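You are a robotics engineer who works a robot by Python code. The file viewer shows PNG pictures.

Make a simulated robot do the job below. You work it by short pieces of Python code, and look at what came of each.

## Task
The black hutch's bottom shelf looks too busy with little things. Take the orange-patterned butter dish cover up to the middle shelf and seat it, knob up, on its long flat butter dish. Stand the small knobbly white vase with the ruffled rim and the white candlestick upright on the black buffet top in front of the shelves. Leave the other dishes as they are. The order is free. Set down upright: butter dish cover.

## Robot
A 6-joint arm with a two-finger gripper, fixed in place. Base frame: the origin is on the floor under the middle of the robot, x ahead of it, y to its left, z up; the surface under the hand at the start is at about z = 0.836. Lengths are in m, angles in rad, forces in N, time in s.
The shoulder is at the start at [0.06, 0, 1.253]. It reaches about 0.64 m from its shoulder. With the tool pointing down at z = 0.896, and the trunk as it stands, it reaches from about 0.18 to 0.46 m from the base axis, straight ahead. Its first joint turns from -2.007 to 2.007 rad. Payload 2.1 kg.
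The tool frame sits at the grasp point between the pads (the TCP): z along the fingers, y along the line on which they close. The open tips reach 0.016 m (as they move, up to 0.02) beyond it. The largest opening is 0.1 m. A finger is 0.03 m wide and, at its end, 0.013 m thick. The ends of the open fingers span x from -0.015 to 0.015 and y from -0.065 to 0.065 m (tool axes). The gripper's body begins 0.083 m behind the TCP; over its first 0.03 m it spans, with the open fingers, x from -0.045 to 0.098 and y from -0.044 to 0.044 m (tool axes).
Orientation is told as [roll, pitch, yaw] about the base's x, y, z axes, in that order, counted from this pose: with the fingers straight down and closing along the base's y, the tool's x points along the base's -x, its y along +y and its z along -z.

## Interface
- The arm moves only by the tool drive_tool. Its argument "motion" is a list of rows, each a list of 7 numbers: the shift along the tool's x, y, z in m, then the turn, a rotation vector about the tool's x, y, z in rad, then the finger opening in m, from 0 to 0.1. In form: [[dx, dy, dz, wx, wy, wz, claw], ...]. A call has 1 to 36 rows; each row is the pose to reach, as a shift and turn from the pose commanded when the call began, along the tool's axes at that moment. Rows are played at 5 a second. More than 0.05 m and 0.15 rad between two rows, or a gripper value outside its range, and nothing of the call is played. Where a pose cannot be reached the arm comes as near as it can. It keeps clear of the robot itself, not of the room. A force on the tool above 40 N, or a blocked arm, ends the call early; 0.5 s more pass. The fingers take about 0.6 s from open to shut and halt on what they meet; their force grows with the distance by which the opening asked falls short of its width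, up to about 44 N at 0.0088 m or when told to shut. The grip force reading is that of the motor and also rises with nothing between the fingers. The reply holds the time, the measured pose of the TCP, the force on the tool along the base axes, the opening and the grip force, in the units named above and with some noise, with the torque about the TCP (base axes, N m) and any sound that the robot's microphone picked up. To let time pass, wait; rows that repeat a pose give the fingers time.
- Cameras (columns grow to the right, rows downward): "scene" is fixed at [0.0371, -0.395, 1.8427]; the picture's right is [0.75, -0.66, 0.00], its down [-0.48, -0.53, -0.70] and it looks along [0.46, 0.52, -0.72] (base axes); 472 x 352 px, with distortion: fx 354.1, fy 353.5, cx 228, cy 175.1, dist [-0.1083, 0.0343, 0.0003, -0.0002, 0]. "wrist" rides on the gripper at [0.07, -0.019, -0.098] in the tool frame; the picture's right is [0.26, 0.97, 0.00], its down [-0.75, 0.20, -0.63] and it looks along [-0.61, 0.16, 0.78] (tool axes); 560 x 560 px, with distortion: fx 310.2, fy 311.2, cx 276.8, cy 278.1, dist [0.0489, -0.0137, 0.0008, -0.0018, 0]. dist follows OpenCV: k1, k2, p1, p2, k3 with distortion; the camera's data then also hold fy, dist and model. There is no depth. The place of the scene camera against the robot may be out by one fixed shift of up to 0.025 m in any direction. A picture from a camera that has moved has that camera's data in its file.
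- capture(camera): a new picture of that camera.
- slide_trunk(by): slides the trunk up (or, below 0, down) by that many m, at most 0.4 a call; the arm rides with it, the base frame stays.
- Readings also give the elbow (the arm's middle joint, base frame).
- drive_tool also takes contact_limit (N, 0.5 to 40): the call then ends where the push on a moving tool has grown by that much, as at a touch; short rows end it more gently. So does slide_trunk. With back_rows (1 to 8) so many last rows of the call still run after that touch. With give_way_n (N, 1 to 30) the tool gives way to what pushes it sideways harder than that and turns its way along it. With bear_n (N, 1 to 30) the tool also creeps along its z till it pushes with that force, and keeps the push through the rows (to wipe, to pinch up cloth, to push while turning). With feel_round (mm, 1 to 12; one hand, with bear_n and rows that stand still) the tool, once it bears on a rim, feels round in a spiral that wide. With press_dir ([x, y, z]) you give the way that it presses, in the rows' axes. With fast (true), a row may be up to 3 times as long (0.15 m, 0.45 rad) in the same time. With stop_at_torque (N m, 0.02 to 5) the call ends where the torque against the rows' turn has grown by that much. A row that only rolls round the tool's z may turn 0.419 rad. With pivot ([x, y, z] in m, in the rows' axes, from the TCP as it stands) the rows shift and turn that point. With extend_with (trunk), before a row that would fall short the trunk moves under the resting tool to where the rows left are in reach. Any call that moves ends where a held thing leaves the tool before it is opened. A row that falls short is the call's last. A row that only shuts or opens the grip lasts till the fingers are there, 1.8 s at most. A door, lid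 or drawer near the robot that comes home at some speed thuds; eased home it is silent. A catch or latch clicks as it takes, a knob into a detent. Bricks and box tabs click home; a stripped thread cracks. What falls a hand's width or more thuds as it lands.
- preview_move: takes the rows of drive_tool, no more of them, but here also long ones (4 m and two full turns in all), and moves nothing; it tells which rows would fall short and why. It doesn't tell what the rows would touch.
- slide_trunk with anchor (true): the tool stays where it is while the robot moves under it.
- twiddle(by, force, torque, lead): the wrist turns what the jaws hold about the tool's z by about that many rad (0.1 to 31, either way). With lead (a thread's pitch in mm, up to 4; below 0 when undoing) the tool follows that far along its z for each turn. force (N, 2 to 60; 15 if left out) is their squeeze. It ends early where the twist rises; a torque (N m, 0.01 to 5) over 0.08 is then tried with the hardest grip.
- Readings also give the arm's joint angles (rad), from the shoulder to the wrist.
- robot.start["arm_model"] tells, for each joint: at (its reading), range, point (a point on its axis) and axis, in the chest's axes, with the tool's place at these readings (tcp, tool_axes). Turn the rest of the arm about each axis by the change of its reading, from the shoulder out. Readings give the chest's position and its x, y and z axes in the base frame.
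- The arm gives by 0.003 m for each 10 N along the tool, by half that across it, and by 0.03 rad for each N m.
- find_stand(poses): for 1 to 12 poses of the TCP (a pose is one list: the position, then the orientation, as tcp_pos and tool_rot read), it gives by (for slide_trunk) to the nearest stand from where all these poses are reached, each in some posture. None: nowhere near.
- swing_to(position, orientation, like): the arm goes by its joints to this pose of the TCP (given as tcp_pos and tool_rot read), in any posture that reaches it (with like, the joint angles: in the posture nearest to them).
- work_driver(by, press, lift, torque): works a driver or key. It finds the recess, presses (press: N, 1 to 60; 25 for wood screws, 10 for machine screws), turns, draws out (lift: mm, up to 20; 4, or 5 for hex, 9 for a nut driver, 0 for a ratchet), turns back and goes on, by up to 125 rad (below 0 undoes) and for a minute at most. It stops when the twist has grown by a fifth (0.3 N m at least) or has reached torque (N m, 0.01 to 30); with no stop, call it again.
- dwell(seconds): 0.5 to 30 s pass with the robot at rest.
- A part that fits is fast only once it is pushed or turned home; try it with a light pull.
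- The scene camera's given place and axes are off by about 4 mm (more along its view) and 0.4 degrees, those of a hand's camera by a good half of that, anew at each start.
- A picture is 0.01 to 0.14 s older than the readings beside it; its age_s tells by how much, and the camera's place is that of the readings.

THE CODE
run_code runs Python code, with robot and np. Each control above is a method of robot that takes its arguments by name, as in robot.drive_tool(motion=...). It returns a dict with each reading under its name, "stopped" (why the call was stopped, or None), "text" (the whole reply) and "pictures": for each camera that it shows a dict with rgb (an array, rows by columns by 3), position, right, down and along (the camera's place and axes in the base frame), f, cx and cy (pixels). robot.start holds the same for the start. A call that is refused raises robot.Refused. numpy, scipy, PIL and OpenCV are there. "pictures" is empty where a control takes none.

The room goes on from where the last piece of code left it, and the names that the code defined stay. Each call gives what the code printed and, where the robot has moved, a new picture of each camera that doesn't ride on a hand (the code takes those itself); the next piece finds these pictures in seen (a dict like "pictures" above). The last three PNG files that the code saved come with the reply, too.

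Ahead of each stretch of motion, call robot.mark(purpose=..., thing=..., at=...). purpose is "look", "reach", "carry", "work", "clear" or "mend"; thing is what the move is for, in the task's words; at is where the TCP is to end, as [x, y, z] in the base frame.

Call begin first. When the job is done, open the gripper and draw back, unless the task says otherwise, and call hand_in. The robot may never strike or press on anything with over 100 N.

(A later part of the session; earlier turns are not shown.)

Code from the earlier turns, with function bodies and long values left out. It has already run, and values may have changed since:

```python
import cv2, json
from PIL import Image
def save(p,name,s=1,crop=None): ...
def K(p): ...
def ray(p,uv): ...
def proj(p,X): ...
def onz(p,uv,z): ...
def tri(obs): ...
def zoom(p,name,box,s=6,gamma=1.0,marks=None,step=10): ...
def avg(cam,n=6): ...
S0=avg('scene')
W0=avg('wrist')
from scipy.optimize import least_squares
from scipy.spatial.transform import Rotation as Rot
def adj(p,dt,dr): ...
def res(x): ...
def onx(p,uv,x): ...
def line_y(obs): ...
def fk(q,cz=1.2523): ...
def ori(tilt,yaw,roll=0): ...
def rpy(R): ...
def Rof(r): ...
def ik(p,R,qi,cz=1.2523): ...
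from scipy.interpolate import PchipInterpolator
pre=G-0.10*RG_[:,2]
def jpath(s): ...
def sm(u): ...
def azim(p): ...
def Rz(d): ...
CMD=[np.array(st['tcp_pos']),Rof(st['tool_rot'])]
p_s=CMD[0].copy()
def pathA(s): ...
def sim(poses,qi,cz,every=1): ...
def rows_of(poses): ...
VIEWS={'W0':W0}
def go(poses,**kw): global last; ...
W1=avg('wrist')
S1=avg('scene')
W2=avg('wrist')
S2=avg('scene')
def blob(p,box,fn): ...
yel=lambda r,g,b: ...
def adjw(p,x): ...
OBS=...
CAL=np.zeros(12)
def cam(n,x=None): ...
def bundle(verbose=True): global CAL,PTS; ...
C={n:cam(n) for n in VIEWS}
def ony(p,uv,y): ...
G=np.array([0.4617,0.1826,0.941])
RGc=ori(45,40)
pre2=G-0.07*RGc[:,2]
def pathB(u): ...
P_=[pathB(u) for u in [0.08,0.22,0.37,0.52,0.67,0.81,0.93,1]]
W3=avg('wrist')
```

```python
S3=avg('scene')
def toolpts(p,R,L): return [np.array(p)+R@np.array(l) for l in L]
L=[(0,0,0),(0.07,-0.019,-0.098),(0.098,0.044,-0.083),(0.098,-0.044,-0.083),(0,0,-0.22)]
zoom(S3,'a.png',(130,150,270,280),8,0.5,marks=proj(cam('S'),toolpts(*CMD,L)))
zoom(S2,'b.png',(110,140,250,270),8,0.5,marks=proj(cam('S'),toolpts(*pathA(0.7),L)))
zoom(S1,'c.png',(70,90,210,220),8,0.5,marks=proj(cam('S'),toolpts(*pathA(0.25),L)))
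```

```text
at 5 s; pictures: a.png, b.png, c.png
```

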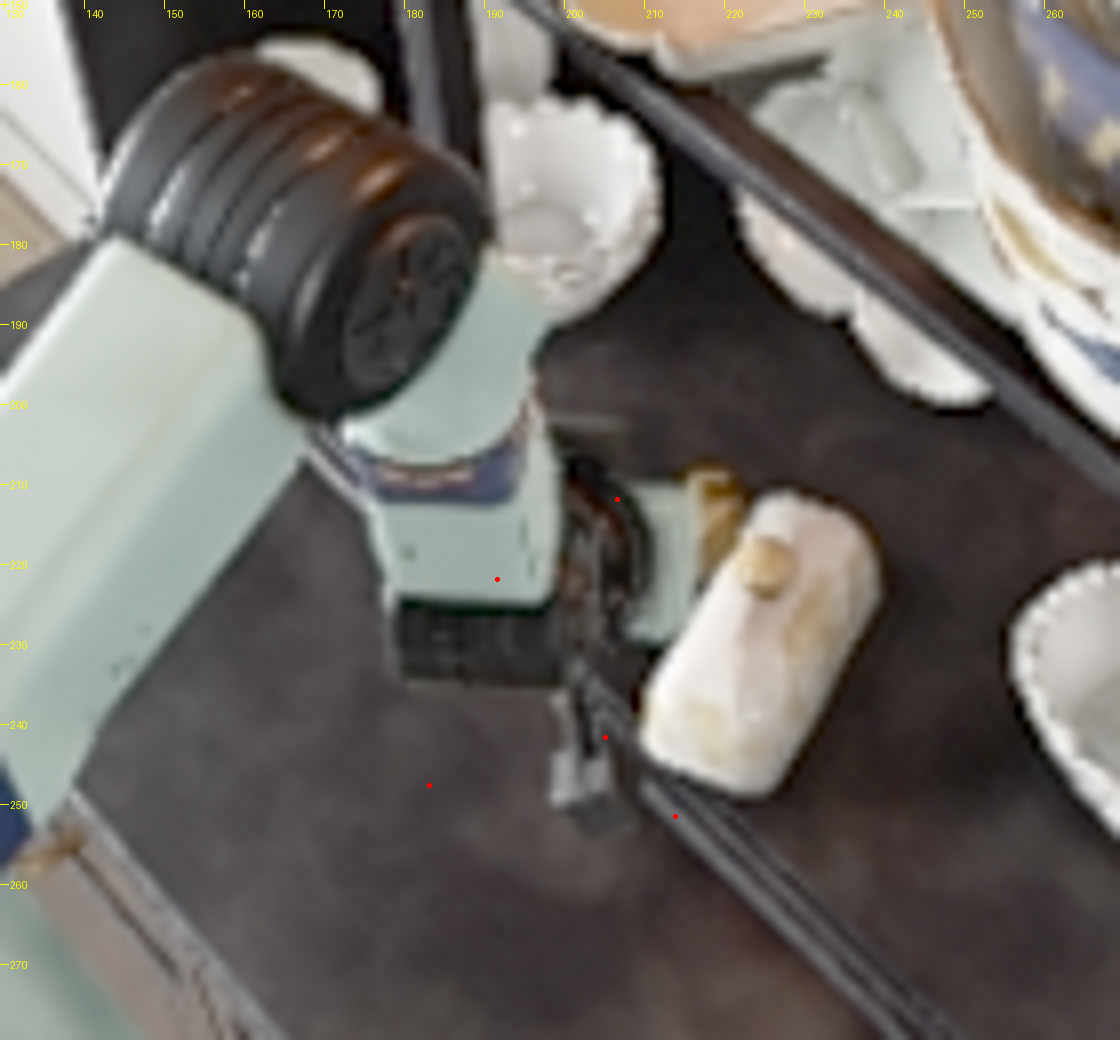

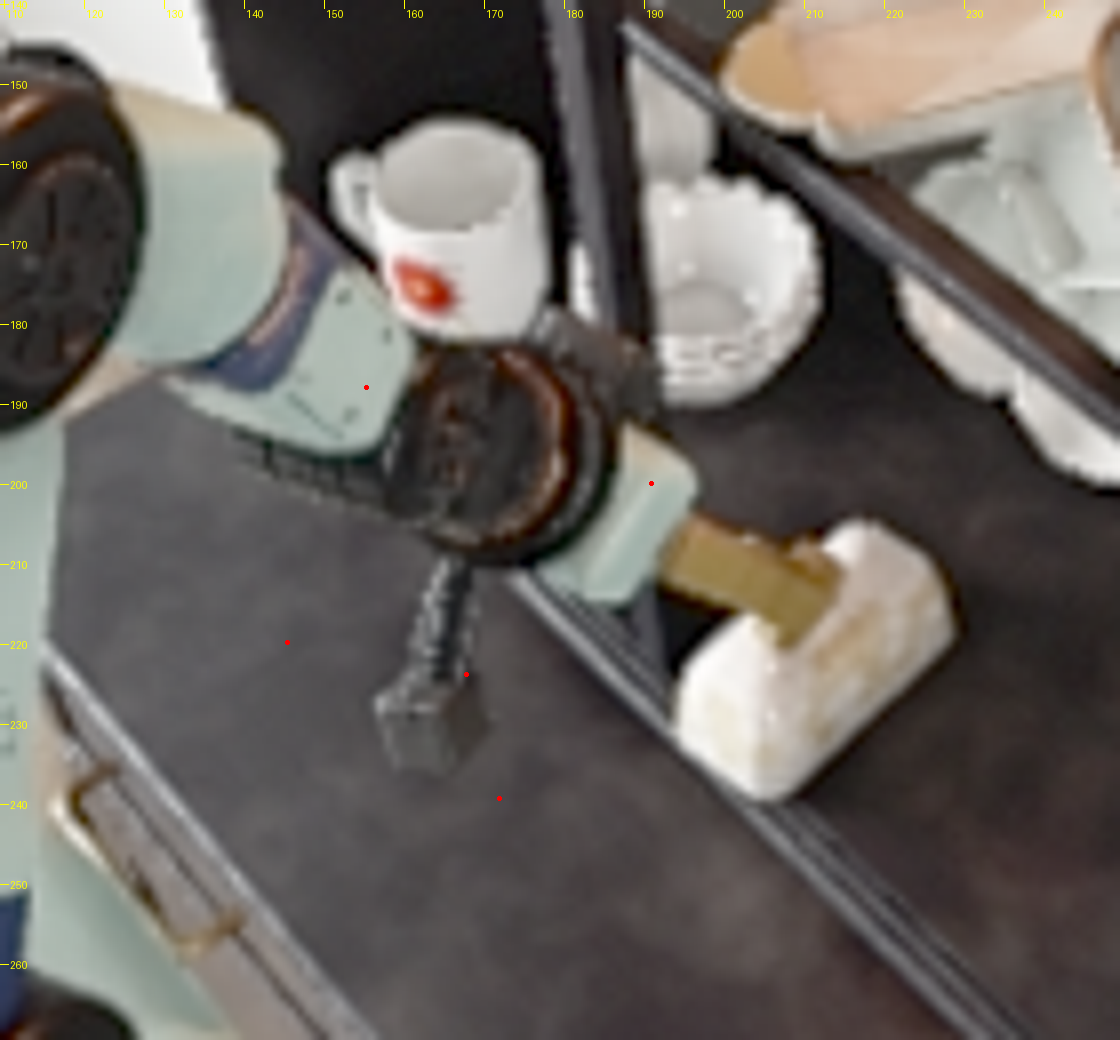

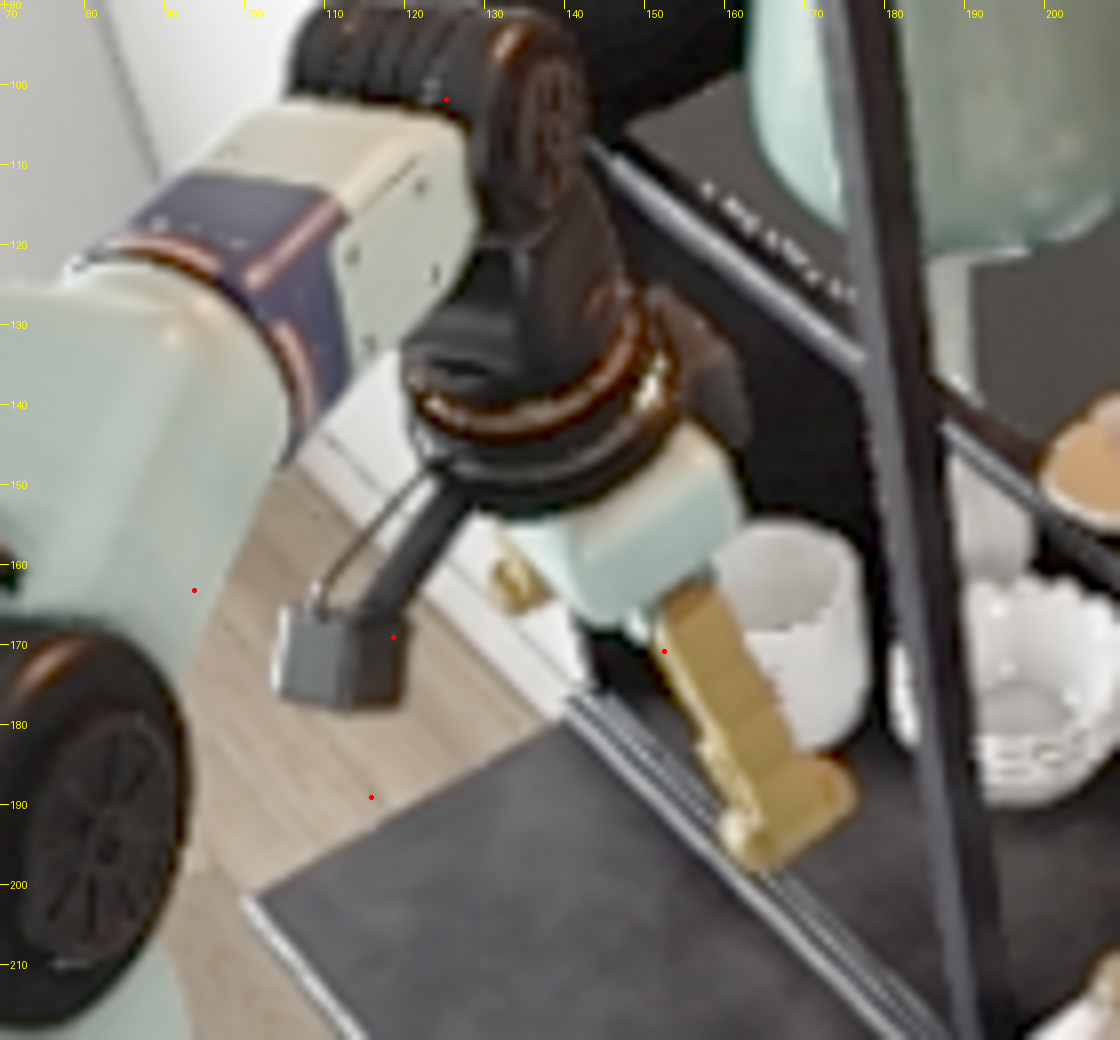

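```python
VIEWS['S3']=S3
zoom(W3,'a.png',(130,0,310,160),7,0.8)
zoom(S3,'b.png',(200,200,250,260),18,0.8)
d=np.abs(S3['rgb']-S0['rgb']).max(2)
Image.fromarray(np.clip(d*3,0,255).astype(np.uint8)).resize((1416,1056)).save('c.png')
OBS['flower']['W3']=(427.5,254.5)
OBS['knob2']={'S3':(225.3,220.3),'W3':(190.5,119)}
bundle()
```

```text
cal [-0.007   0.0039 -0.0107  0.0038  0.0023 -0.0018 -0.0002 -0.0004 -0.0012 -0.0044 -0.0046  0.002 ]
knob [0.4628 0.1843 0.9271] {'S': [0.2, 0.1], 'W0': [-0.6, 0.2], 'W1': [0.2, -0.1], 'W2': [0.2, -0.0]}
corner [0.2322 0.555  0.8333] {'S': [-0.4, -0.6], 'W0': [-0.4, 0.3], 'W1': [0.1, -0.2]}
flower [0.451  0.4479 0.9061] {'S': [0.4, -0.0], 'W0': [-0.1, 0.5], 'W1': [0.1, 0.2], 'W2': [-0.1, -0.3], 'W3': [0.3, 0.1]}
Y [0.6564 0.2416 0.9269] {'W0': [-0.3, 0.2], 'W1': [0.3, -0.2], 'W2': [-0.1, 0.0]}
Ynotch [0.6269 0.2396 0.8742] {'W0': [-0.9, 0.9], 'W1': [-0.3, -0.1], 'W2': [0.8, -0.2]}
candle [ 0.5015 -0.2121  0.9576] {'S': [0.0, -0.0], 'W0': [0.0, -0.0]}
hex1 [0.4121 0.1732 0.895 ] {'W1': [0.1, -0.1], 'W2': [-0.1, 0.0]}
hex2 [0.41   0.1828 0.8963] {'W1': [0.4, -0.5], 'W2': [-0.2, 0.1]}
crack [0.4371 0.1805 0.9169] {'W0': [0.3, -0.2], 'W1': [0.2, -0.3], 'W2': [-0.3, 0.2]}
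d_nr [0.4698 0.17   1.189 ] {'W0': [-0.5, 0.6], 'W1': [0.8, -0.5], 'W2': [-0.1, 0.1], 'S': [0.0, 0.2]}
d_nl [0.4876 0.2168 1.1903] {'W0': [-0.5, 0.4], 'W1': [0.3, -0.4], 'S': [-0.1, -0.1]}
d_fl [0.6114 0.164  1.1923] {'W0': [-0.8, 0.3], 'W1': [0.8, -0.1], 'S': [0.0, 0.5]}
d_fr [0.5878 0.1157 1.1927] {'W0': [-0.8, 0.1], 'W1': [0.6, -0.1]}
dot [0.5435 0.1675 1.173 ] {'W0': [-0.7, 0.2], 'W1': [0.5, -0.2]}
knob2 [0.4784 0.1304 0.9243] {'S3': [-0.2, -0.2], 'W3': [-0.0, -0.0]}
at 5 s; pictures: a.png, b.png, c.png
```

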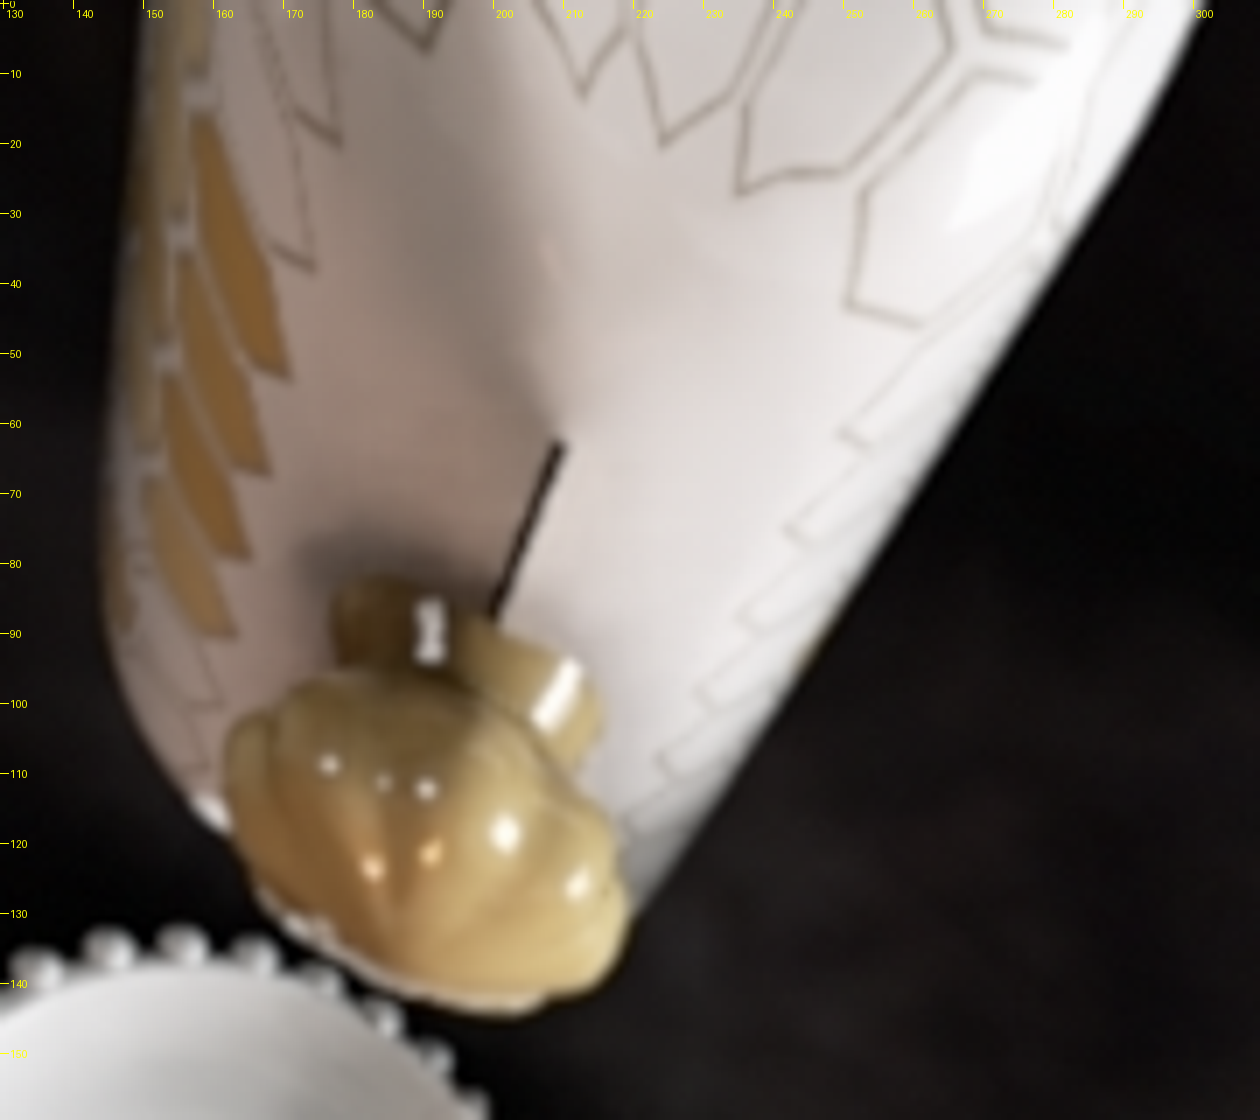

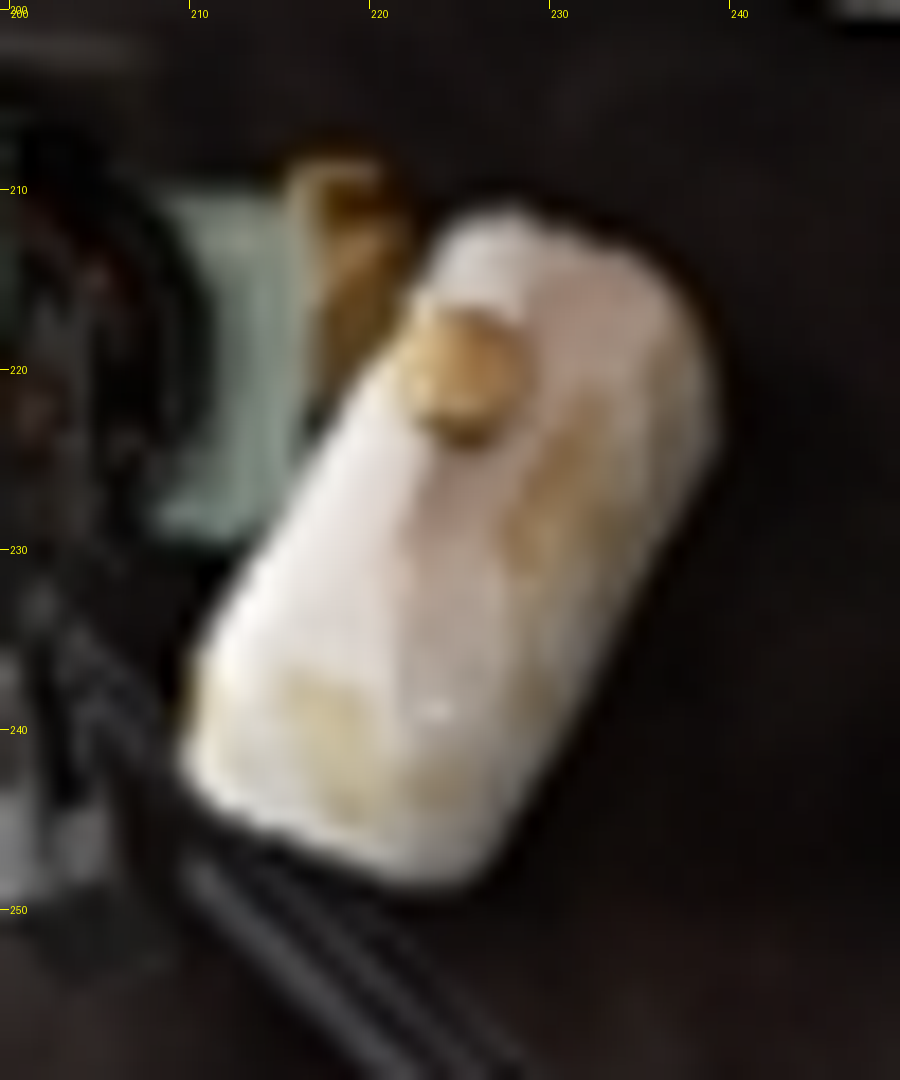

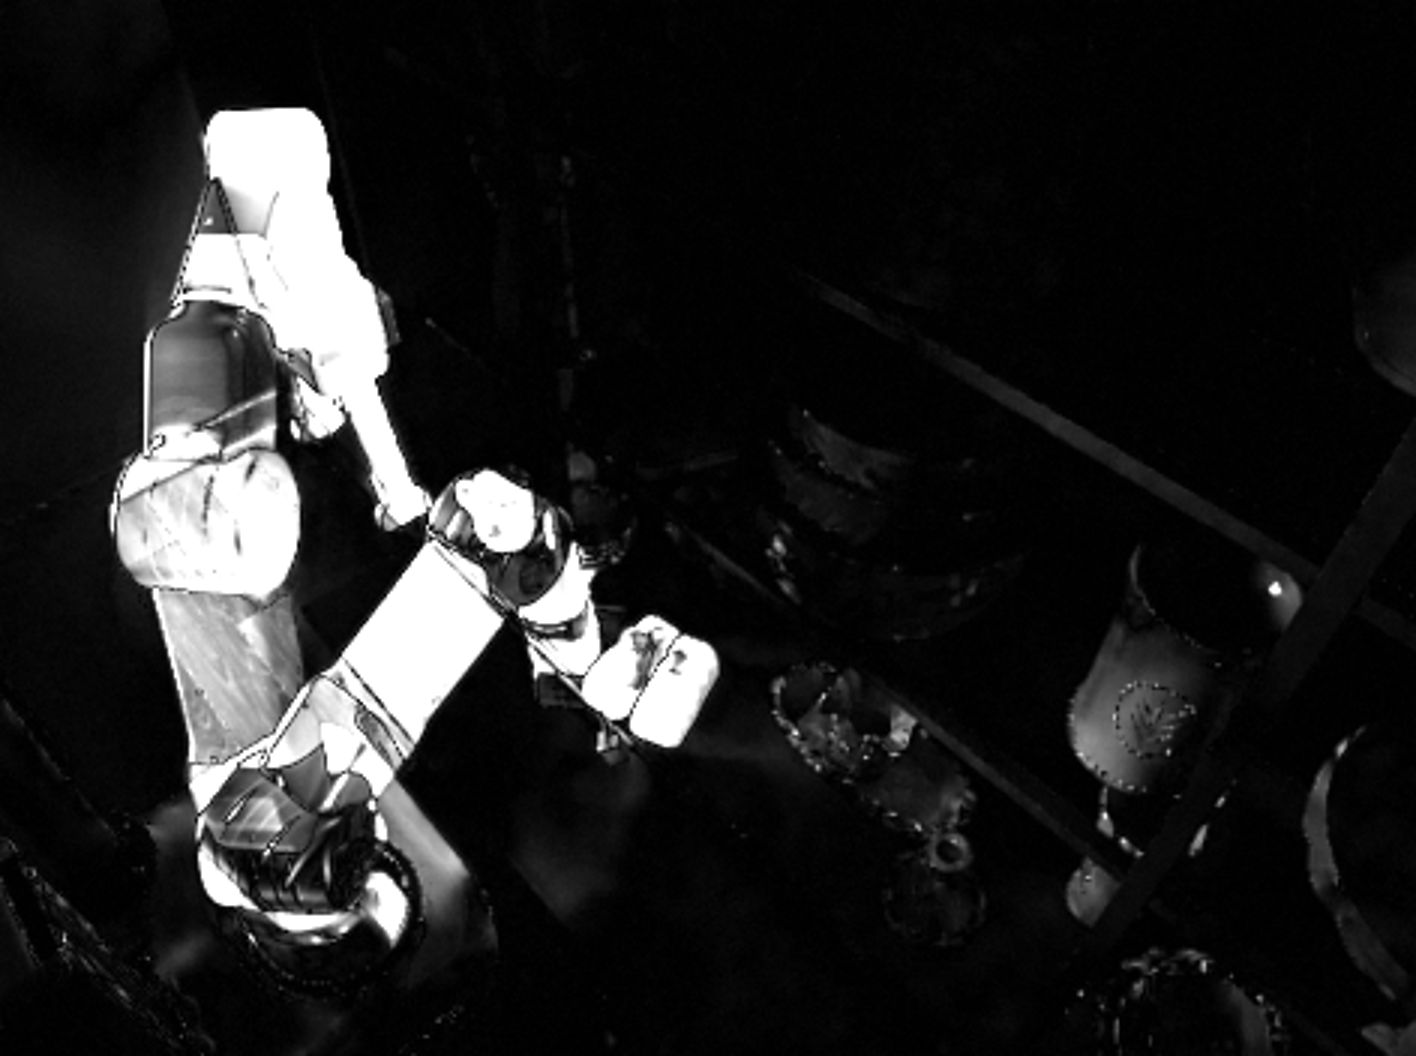

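```python
C={n:cam(n) for n in VIEWS}
for z in(0.913,0.917):
    a,b=onz(C['W3'],(209.3,62.5),z),onz(C['W3'],(199.8,88.5),z);print(a,b,np.degrees(np.arctan2(*(b-a)[1::-1])))
    a,b=onz(C['W2'],(293.7,72),z),onz(C['W2'],(288,89),z);print(a,b,np.degrees(np.arctan2(*(b-a)[1::-1])))
# silhouette fit of a convex model
from scipy.spatial import ConvexHull
from scipy.ndimage import map_coordinates
def edgepts(p,box,thr=70,excl=None):
    g=p['rgb'].mean(2).astype(np.float32);k=4
    sub=cv2.resize(g[box[1]:box[3],box[0]:box[2]],None,fx=k,fy=k,interpolation=cv2.INTER_CUBIC)
    cs,_=cv2.findContours((sub>thr).astype(np.uint8),cv2.RETR_EXTERNAL,cv2.CHAIN_APPROX_NONE)
    c=max(cs,key=cv2.contourArea)[:,0].astype(float)
    ok=(c[:,0]>2)&(c[:,1]>2)&(c[:,0]<sub.shape[1]-3)&(c[:,1]<sub.shape[0]-3)
    c=(c[ok]+.5)/k-.5+box[:2]
    if excl: c=c[~excl(c[:,0],c[:,1])]
    return c[::max(1,len(c)//60)]
def cover_model(sh):
    L,Wd,H,n1,n2,tp=sh
    th=np.linspace(0,2*np.pi,72,endpoint=False);P=[]
    for ph in np.linspace(0,np.pi/2,14):
        h=np.sin(ph)**(2/n2);k=max(np.cos(ph),0)**(2/n2)
        w=Wd/2*k*(1-tp*h);l=L/2-(Wd/2-w);r=min(w,n1)
        P.append(np.stack([np.sign(np.cos(th))*(l-r)+r*np.cos(th),np.sign(np.sin(th))*(w-r)+r*np.sin(th),np.full(72,H*h)],1))
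    return np.concatenate(P)
def sd(uv,pts):
    h=ConvexHull(uv);return (pts@h.equations[:,:2].T+h.equations[:,2]).max(1)
E={'W0':edgepts(W0,(236,180,278,252),90),'W1':edgepts(W1,(230,124,280,212),90),'W2':edgepts(W2,(236,0,345,135),55,lambda u,v:(u>290)&(v>100)),
'S':edgepts(S0,(191,200,232,243),85,lambda u,v:(u<213)&(v<215)),
'S3':edgepts(S3,(208,208,243,252),85,lambda u,v:(u<224)&(v<234)),'W3':edgepts(W3,(135,0,305,130),50,lambda u,v:(v>112))}
def place(M,x,y,z,yaw): return M@Rz(yaw).T+[x,y,z]
def resc(x):
    M=cover_model(x[:6]);r=[]
    for n,e in E.items():
        ps=x[10:13] if n in('S3','W3') else x[7:10]
        r+=list(sd(proj(C[n],place(M,ps[0],ps[1],x[6],ps[2])),e))
    return np.array(r)
o=least_squares(resc,[0.117,0.053,0.055,0.012,4,0.05,0.862,0.462,0.184,7.5,0.478,0.13,22],x_scale=[.01,.01,.01,.01,1,.1,.01,.01,.01,5,.01,.01,5],loss='soft_l1',diff_step=1e-3)
print(o.x,np.std(o.fun));CV=o.x.copy()
zoom(W3,'a.png',(130,0,310,160),5,0.8,marks=E['W3'])
zoom(S3,'b.png',(200,200,250,260),12,0.8,marks=E['S3'])
print('knob by z',[onz(C['W3'],(190.5,119),z) for z in(0.924,0.927)], 'neck',onz(C['W3'],(196,97),0.916))
```

```text
[0.4539 0.1201 0.913 ] [0.4709 0.1277 0.913 ] 24.136063544574334
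[0.4399 0.1823 0.913 ] [0.4564 0.1854 0.913 ] 10.70641043211698
[0.4493 0.1175 0.917 ] [0.4655 0.1248 0.917 ] 24.136063544574363
[0.4367 0.1806 0.917 ] [0.4529 0.1837 0.917 ] 10.706410432116888
[ 0.1213  0.051   0.04    0.0133  4.5867  0.0492  0.8703  0.4595  0.1835  5.6886  0.4699  0.1269 23.656 ] 3.2875838454484754
knob by z [array([0.4788, 0.1307, 0.924 ]), array([0.474 , 0.1281, 0.927 ])] neck [0.4736 0.1282 0.916 ]
at 5 s; pictures: a.png, b.png
```

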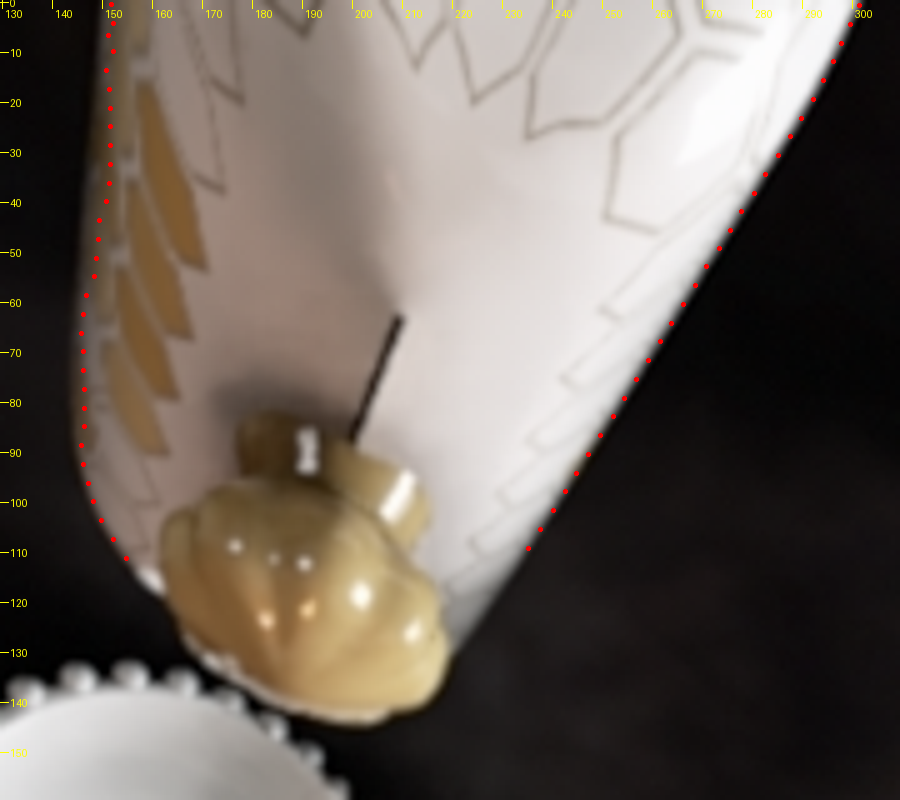

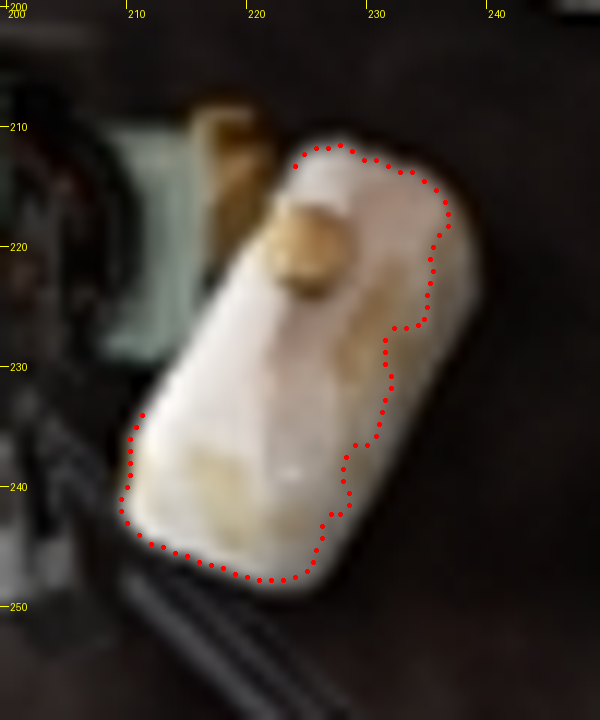

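```python
def refine(p,uvm,rad=4,n=70,excl=None,minc=18):
    g=p['rgb'].mean(2);h=ConvexHull(uvm);V=uvm[h.vertices];V=np.vstack([V,V[:1]])
    s=np.r_[0,np.cumsum(np.linalg.norm(np.diff(V,axis=0),axis=1))];out=[]
    t=np.arange(-rad,rad+.01,.25)
    for a in np.linspace(0,s[-1],n,endpoint=False):
        f=lambda a:np.array([np.interp(a%s[-1],s,V[:,0]),np.interp(a%s[-1],s,V[:,1])])
        c=f(a);tg=f(a+1.5)-f(a-1.5);tg/=np.linalg.norm(tg);nr=np.array([tg[1],-tg[0]])
        Q=c+t[:,None]*nr
        if Q.min()<1 or Q[:,0].max()>g.shape[1]-2 or Q[:,1].max()>g.shape[0]-2: continue
        if excl is not None and excl(c[0],c[1]): continue
        v=map_coordinates(g,Q[:,::-1].T,order=1)
        if v[-1]>55: continue
        dv=v[:-4]-v[4:];i=np.argmax(dv/(np.sqrt(v[:-4]+10)))
        if dv[i]<minc*0.4: continue
        lo,hi=max(0,i-4),min(len(dv),i+5);w=np.clip(dv[lo:hi],0,None)**2
        out.append(c+nr*((t[2:-2][lo:hi]*w).sum()/w.sum()))
    return np.array(out)
EX={'W0':None,'W1':None,'W2':lambda u,v:(u>290)&(v>100)&(v<122),'S':lambda u,v:((u<214)&(v<216)),'S3':lambda u,v:(u<224)&(v<231),'W3':lambda u,v:(v>112)&(u<222)}
x=np.array([0.119,0.053,0.052,0.012,4,0.05,0.863,0.462,0.184,7.5,0.475,0.128,23])
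for it in range(4):
    M=cover_model(x[:6])
    for n in E:
        ps=x[10:13] if n in('S3','W3') else x[7:10]
        E[n]=refine(VIEWS[n],proj(C[n],place(M,ps[0],ps[1],x[6],ps[2])),rad=(10 if n=='W3' else 6 if n=='W2' else 3),excl=EX[n],n=120 if n=='W3' else 70)
    o=least_squares(resc,x,x_scale=[.01,.01,.01,.01,1,.1,.01,.01,.01,5,.01,.01,5],loss='soft_l1',f_scale=0.5,diff_step=1e-3);x=o.x
    print(x,np.std(o.fun).round(2),{n:len(e) for n,e in E.items()})
CV=x.copy()
zoom(S3,'b.png',(200,200,250,260),12,0.8,marks=E['S3'])
```

```text
[ 0.1226  0.0593  0.052   0.012   3.6663  0.1474  0.8586  0.4655  0.1855  7.2959  0.4766  0.1301 23.5623] 0.31 {'W0': 70, 'W1': 70, 'W2': 47, 'S': 58, 'S3': 56, 'W3': 37}
[ 0.1228  0.0595  0.0512  0.0122  3.889   0.1627  0.8588  0.4655  0.1855  7.2675  0.4767  0.1301 23.5916] 0.35 {'W0': 70, 'W1': 70, 'W2': 45, 'S': 58, 'S3': 56, 'W3': 36}
[ 0.1228  0.0594  0.051   0.0121  3.9417  0.1624  0.8588  0.4656  0.1855  7.2882  0.4767  0.1301 23.5885] 0.34 {'W0': 70, 'W1': 70, 'W2': 45, 'S': 59, 'S3': 56, 'W3': 36}
[ 0.1228  0.0595  0.051   0.0122  3.9393  0.1628  0.8588  0.4656  0.1855  7.2834  0.4768  0.1301 23.5965] 0.35 {'W0': 70, 'W1': 70, 'W2': 45, 'S': 58, 'S3': 56, 'W3': 36}
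at 5 s; pictures: b.png
```

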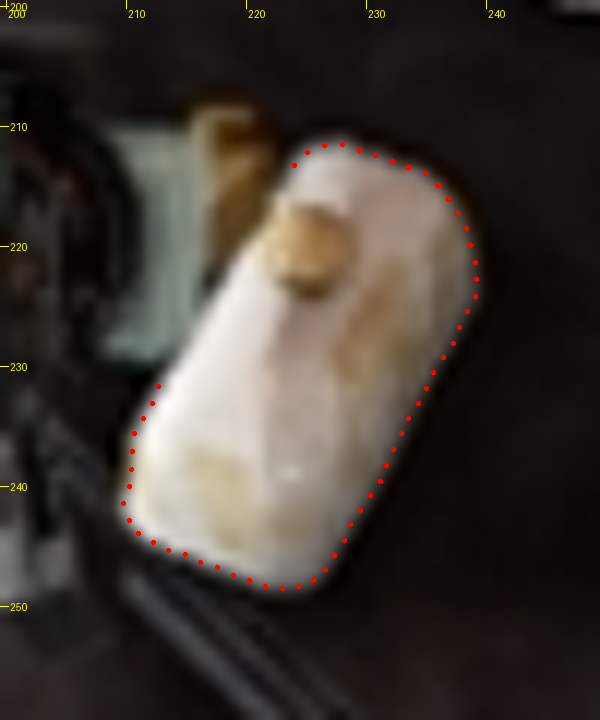

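```python
def toolcam(p,tp,tR):
    q=dict(p);q['position']=tR.T@(p['position']-tp)
    for k in('right','down','along'): q[k]=tR.T@p[k]
    return q
TC=toolcam(C['W3'],np.array(last['tcp_pos']),Rof(last['tool_rot']));print(TC['position'],TC['along'])
for uv in[(407,262),(408.5,302),(381,339),(379,292),(420,237)]: print(uv,ony(TC,uv,0.05))
for uv in[(147,198),(148,247),(149,298),(155,200)]: print(uv,ony(TC,uv,-0.05))
mk=[proj(TC,[sx*0.015,sy*0.0243,z])[0] for sx in(-1,1) for sy in(-1,1) for z in(-0.01,0,0.01,0.02)]
zoom(W3,'a.png',(160,165,410,345),5,0.5,marks=mk)
# dish rim
for n,uvs in {'W0':[(222,338.5),(200,359),(179,381),(180,385),(212,398),(220,398),(243,378),(266,359),(263.6,353.5),(231,338.2)],'W1':[(230,341),(205,361),(177,383),(179.5,388),(216.7,396),(227,395),(255,376),(284,358.5),(281.8,353.5),(241.8,341)]}.items():
    Q=np.array([onz(C[n],uv,1.191) for uv in uvs]);print(n);print(((Q-[0.539,0.1665,1.191])@Rz(-24))[:,:2].round(4).tolist())
```

```text
[ 0.0723 -0.0201 -0.0996] [-0.6117  0.1576  0.7753]
(407, 262) [0.0128 0.05   0.0034]
(408.5, 302) [ 0.0044  0.05   -0.0116]
(381, 339) [-0.0186  0.05   -0.0114]
(379, 292) [-0.0091  0.05    0.0088]
(420, 237) [0.0238 0.05   0.0052]
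(147, 198) [ 0.0186 -0.05   -0.0041]
(148, 247) [-0.0015 -0.05   -0.0033]
(149, 298) [-0.0292 -0.05   -0.0019]
(155, 200) [ 0.0137 -0.05    0.0046]
W0
[[-0.0605, -0.0347], [-0.0066, -0.0351], [0.0569, -0.0325], [0.0652, -0.0266], [0.0668, 0.0286], [0.0593, 0.0382], [-0.0061, 0.0354], [-0.0618, 0.0342], [-0.0692, 0.0245], [-0.068, -0.0262]]
W1
[[-0.06, -0.0367], [-0.0095, -0.0356], [0.0575, -0.0346], [0.0698, -0.0253], [0.0709, 0.0282], [0.0615, 0.0382], [-0.0059, 0.0343], [-0.0599, 0.0342], [-0.0676, 0.0245], [-0.0663, -0.027]]
at 5 s; pictures: a.png
```

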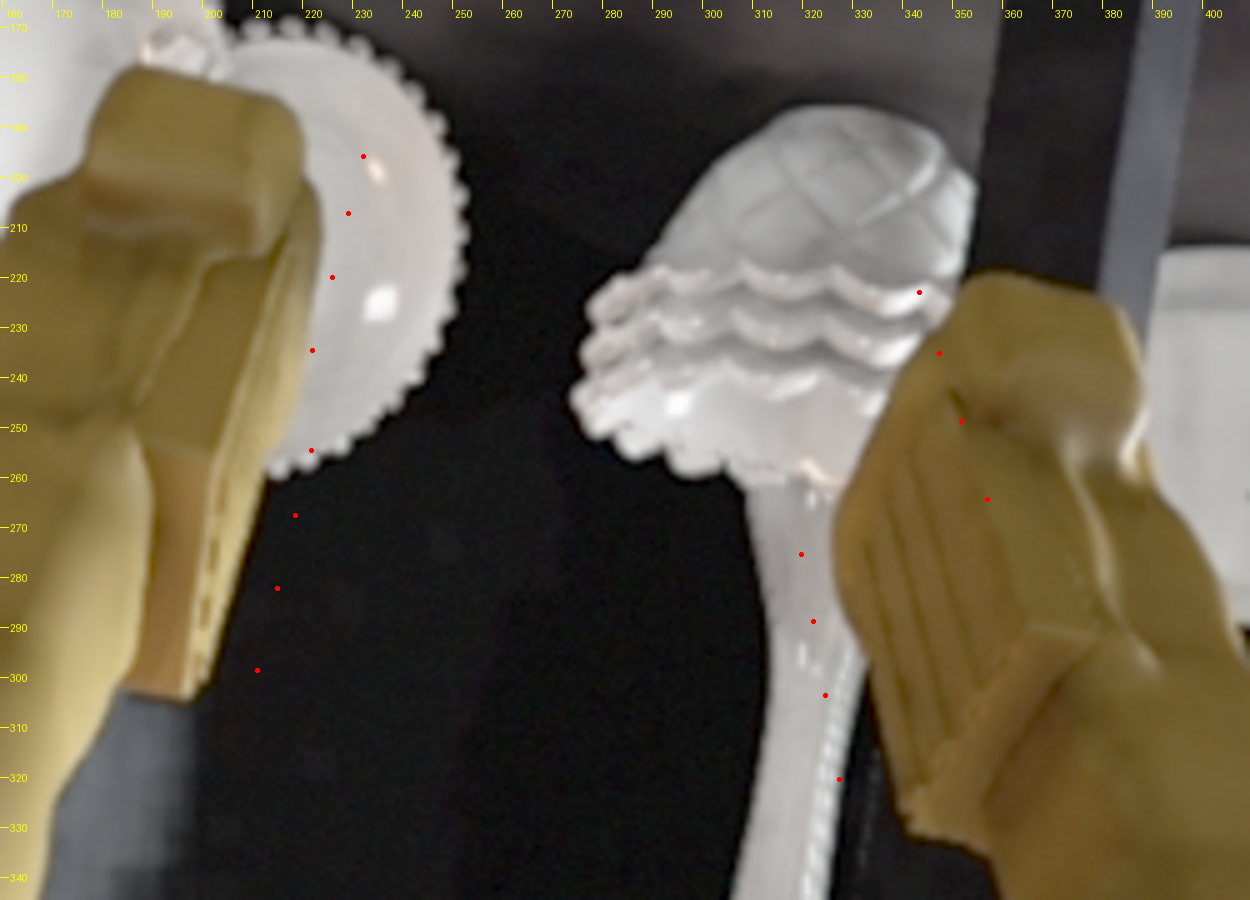

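```python
from scipy.spatial.transform import Slerp
from scipy.interpolate import CubicSpline
def flow(keys,vmax=0.03,wmax=0.11,w0=None,ease=True,nmin=2):
    # keys: (pos,R,width) after the current pose; smooth path through them, eased at both ends
    global WID
    K_=[(CMD[0],CMD[1],WID if w0 is None else w0)]+list(keys)
    P=np.array([k[0] for k in K_],float);Wd=np.array([k[2] for k in K_])
    RV=np.array([Rot.from_matrix(K_[0][1].T@k[1]).as_rotvec() for k in K_])
    d=np.maximum(np.linalg.norm(np.diff(P,axis=0),axis=1)/vmax,np.linalg.norm(np.diff(RV,axis=0),axis=1)/wmax)+1e-6
    s=np.r_[0,np.cumsum(d)];f=PchipInterpolator(s,np.c_[P,RV,Wd])
    n=max(nmin,int(np.ceil(s[-1]))+(1 if ease else 0))
    w=np.ones(n)
    if ease and n>2: w[0]=.55;w[-1]=.45
    u=np.cumsum(w)/w.sum()*s[-1]
    return [(v[:3],K_[0][1]@Rot.from_rotvec(v[3:6]).as_matrix(),float(np.clip(v[6],0,0.1))) for v in f(u)]
WID=0.048
_go=go
def go(poses,**kw):
    global WID
    r=_go(poses,**kw);WID=poses[-1][2];return r
knob=np.array([0.4768,0.1301,0.9255]);Rg=ori(45,52)
G=knob-Rg@np.array([0.008,0,0.010]);print(G)
robot.mark(purpose='reach',thing='butter dish cover',at=G.tolist())
P_=flow([(G-0.045*Rg[:,2],Rg,0.048)],vmax=0.02,wmax=0.07)
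sim(P_,np.array(last['joint angles']),1.2523)
go(P_)
W4=avg('wrist');VIEWS['W4']=W4;S4=avg('scene')
M=cover_model(CV[:6])
def outline(c,X):
    uv=proj(c,X);return uv[ConvexHull(uv).vertices]
zoom(W4,'a.png',(150,20,420,340),4,0.7,marks=np.vstack([proj(cam('W4'),knob),outline(cam('W4'),place(M,CV[10],CV[11],CV[6],CV[12]))]))
```

```text
[0.4759 0.129  0.9382]
0 [0.428 0.144 0.988] [ -0. -45.  42.] [-0.16  1.03  1.99 -0.64 -0.69  0.1 ] 0.0 wr [0.313 0.042 1.142] cam [0.352 0.051 1.007]
1 [0.436 0.133 0.983] [  0. -45.  45.] [-0.09  1.07  1.92 -0.81 -0.67  0.16] 0.0 wr [0.326 0.024 1.137] cam [0.365 0.036 1.002]
2 [0.445 0.121 0.977] [  0. -45.  48.] [-0.02  1.11  1.82 -1.   -0.65  0.25] 0.0 wr [0.34  0.007 1.132] cam [0.379 0.02  0.997]
3 [0.453 0.109 0.972] [  0. -45.  51.] [ 0.03  1.15  1.72 -1.19 -0.65  0.36] 0.0 wr [ 0.355 -0.01   1.127] cam [0.392 0.005 0.992]
4 [0.456 0.104 0.97 ] [ -0. -45.  52.] [ 0.06  1.18  1.66 -1.28 -0.65  0.41] 0.0 wr [ 0.361 -0.018  1.125] cam [ 0.398 -0.001  0.99 ]
time_s: 6.5
tcp_pos: [0.4564, 0.1021, 0.969]
tool_rot: [0.005, -0.788, 0.902]
wrist_force: [0.6, -0.2, -0.2]
ft_torque: [0.03, 0.02, 0.02]
width: 0.0487
grasp_force: 0.0
joint angles: [0.066, 1.176, 0.0, 1.667, -1.285, -0.656, 0.415]
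elbow: [0.2728, -0.0171, 1.3091]
joints allow a turn about the tool's z of: [2.618, -3.316]
trunk travel left (down, up): [-0.888, 0.102]
chest position: [-0.0001, 0.0001, 1.2523]
chest axes: [[1.0, 0.0, -0.0002], [0.0, 1.0, 0.0001], [0.0002, -0.0001, 1.0]]
stopped None err [ 0.0001 -0.0018 -0.001 ] [ 0.004  0.001 -0.002]
at 6 s; pictures: scene, a.png
```

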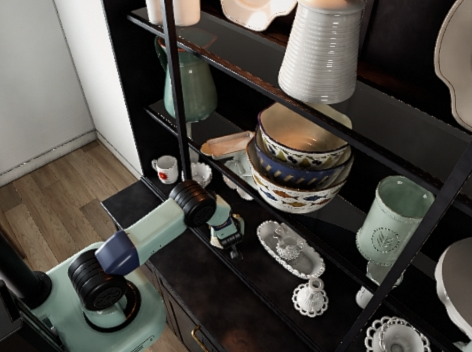

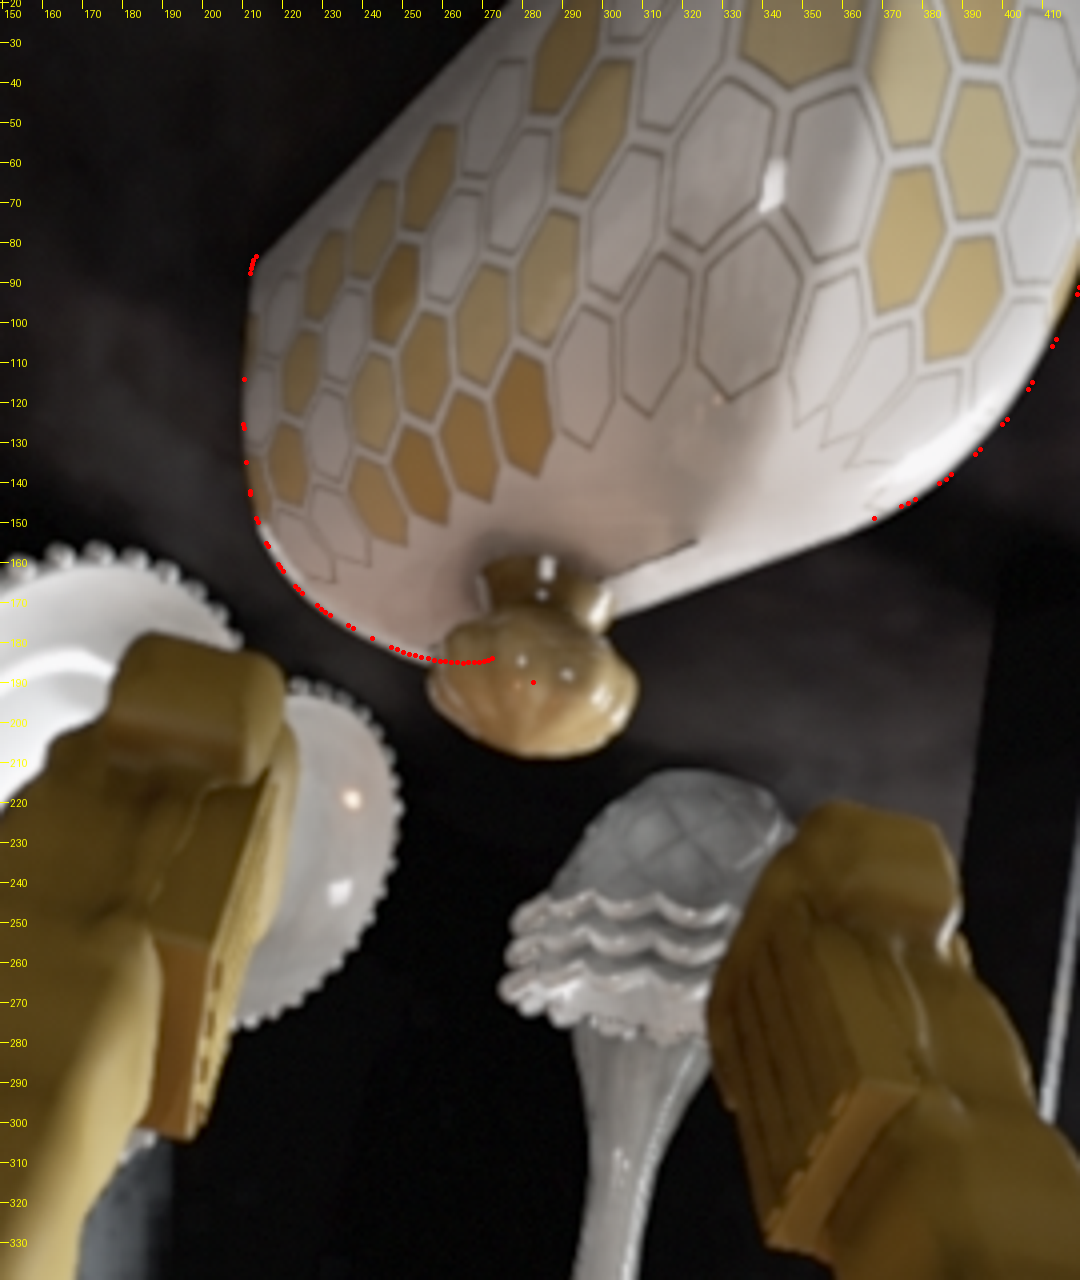

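```python
print('crack',tri([(cam('W3'),(209.3,62.5)),(cam('W4'),(323.5,155))]))
k2=tri([(cam('W3'),(190.3,120)),(cam('W4'),(283,192))]);print('knob',k2)
G=np.array([0.4762,0.1290,0.9375])
P_=[(G-0.033*Rg[:,2],Rg,0.047),(G-0.016*Rg[:,2],Rg,0.045),(G-0.004*Rg[:,2],Rg,0.044),(G,Rg,0.044),(G,Rg,0.018)]
go(P_)
W5=avg('wrist');VIEWS['W5']=W5
zoom(W5,'a.png',(0,0,560,560),2,0.7,marks=np.vstack([proj(cam('W5'),knob),outline(cam('W5'),place(M,CV[10],CV[11],CV[6],CV[12]))]),step=20)
```

```text
crack (array([0.4523, 0.1192, 0.9144]), [0.0, 0.0])
knob (array([0.4758, 0.129 , 0.9268]), [0.0003, 0.0003])
time_s: 8.5
tcp_pos: [0.4758, 0.1282, 0.9368]
tool_rot: [0.002, -0.785, 0.907]
wrist_force: [-0.3, -0.2, -0.1]
ft_torque: [0.04, 0.04, -0.02]
width: 0.0246
grasp_force: 26.1
joint angles: [-0.016, 1.358, 0.0, 1.415, -1.293, -0.609, 0.517]
elbow: [0.2788, 0.0048, 1.27]
joints allow a turn about the tool's z of: [2.443, -3.491]
trunk travel left (down, up): [-0.888, 0.102]
chest position: [-0.0001, 0.0004, 1.2523]
chest axes: [[1.0, 0.0, -0.0002], [0.0, 1.0, -0.0002], [0.0002, 0.0002, 1.0]]
stopped None err [-0.0004 -0.0008 -0.0007] [0.001 0.001 0.001]
at 9 s; pictures: scene, a.png
```

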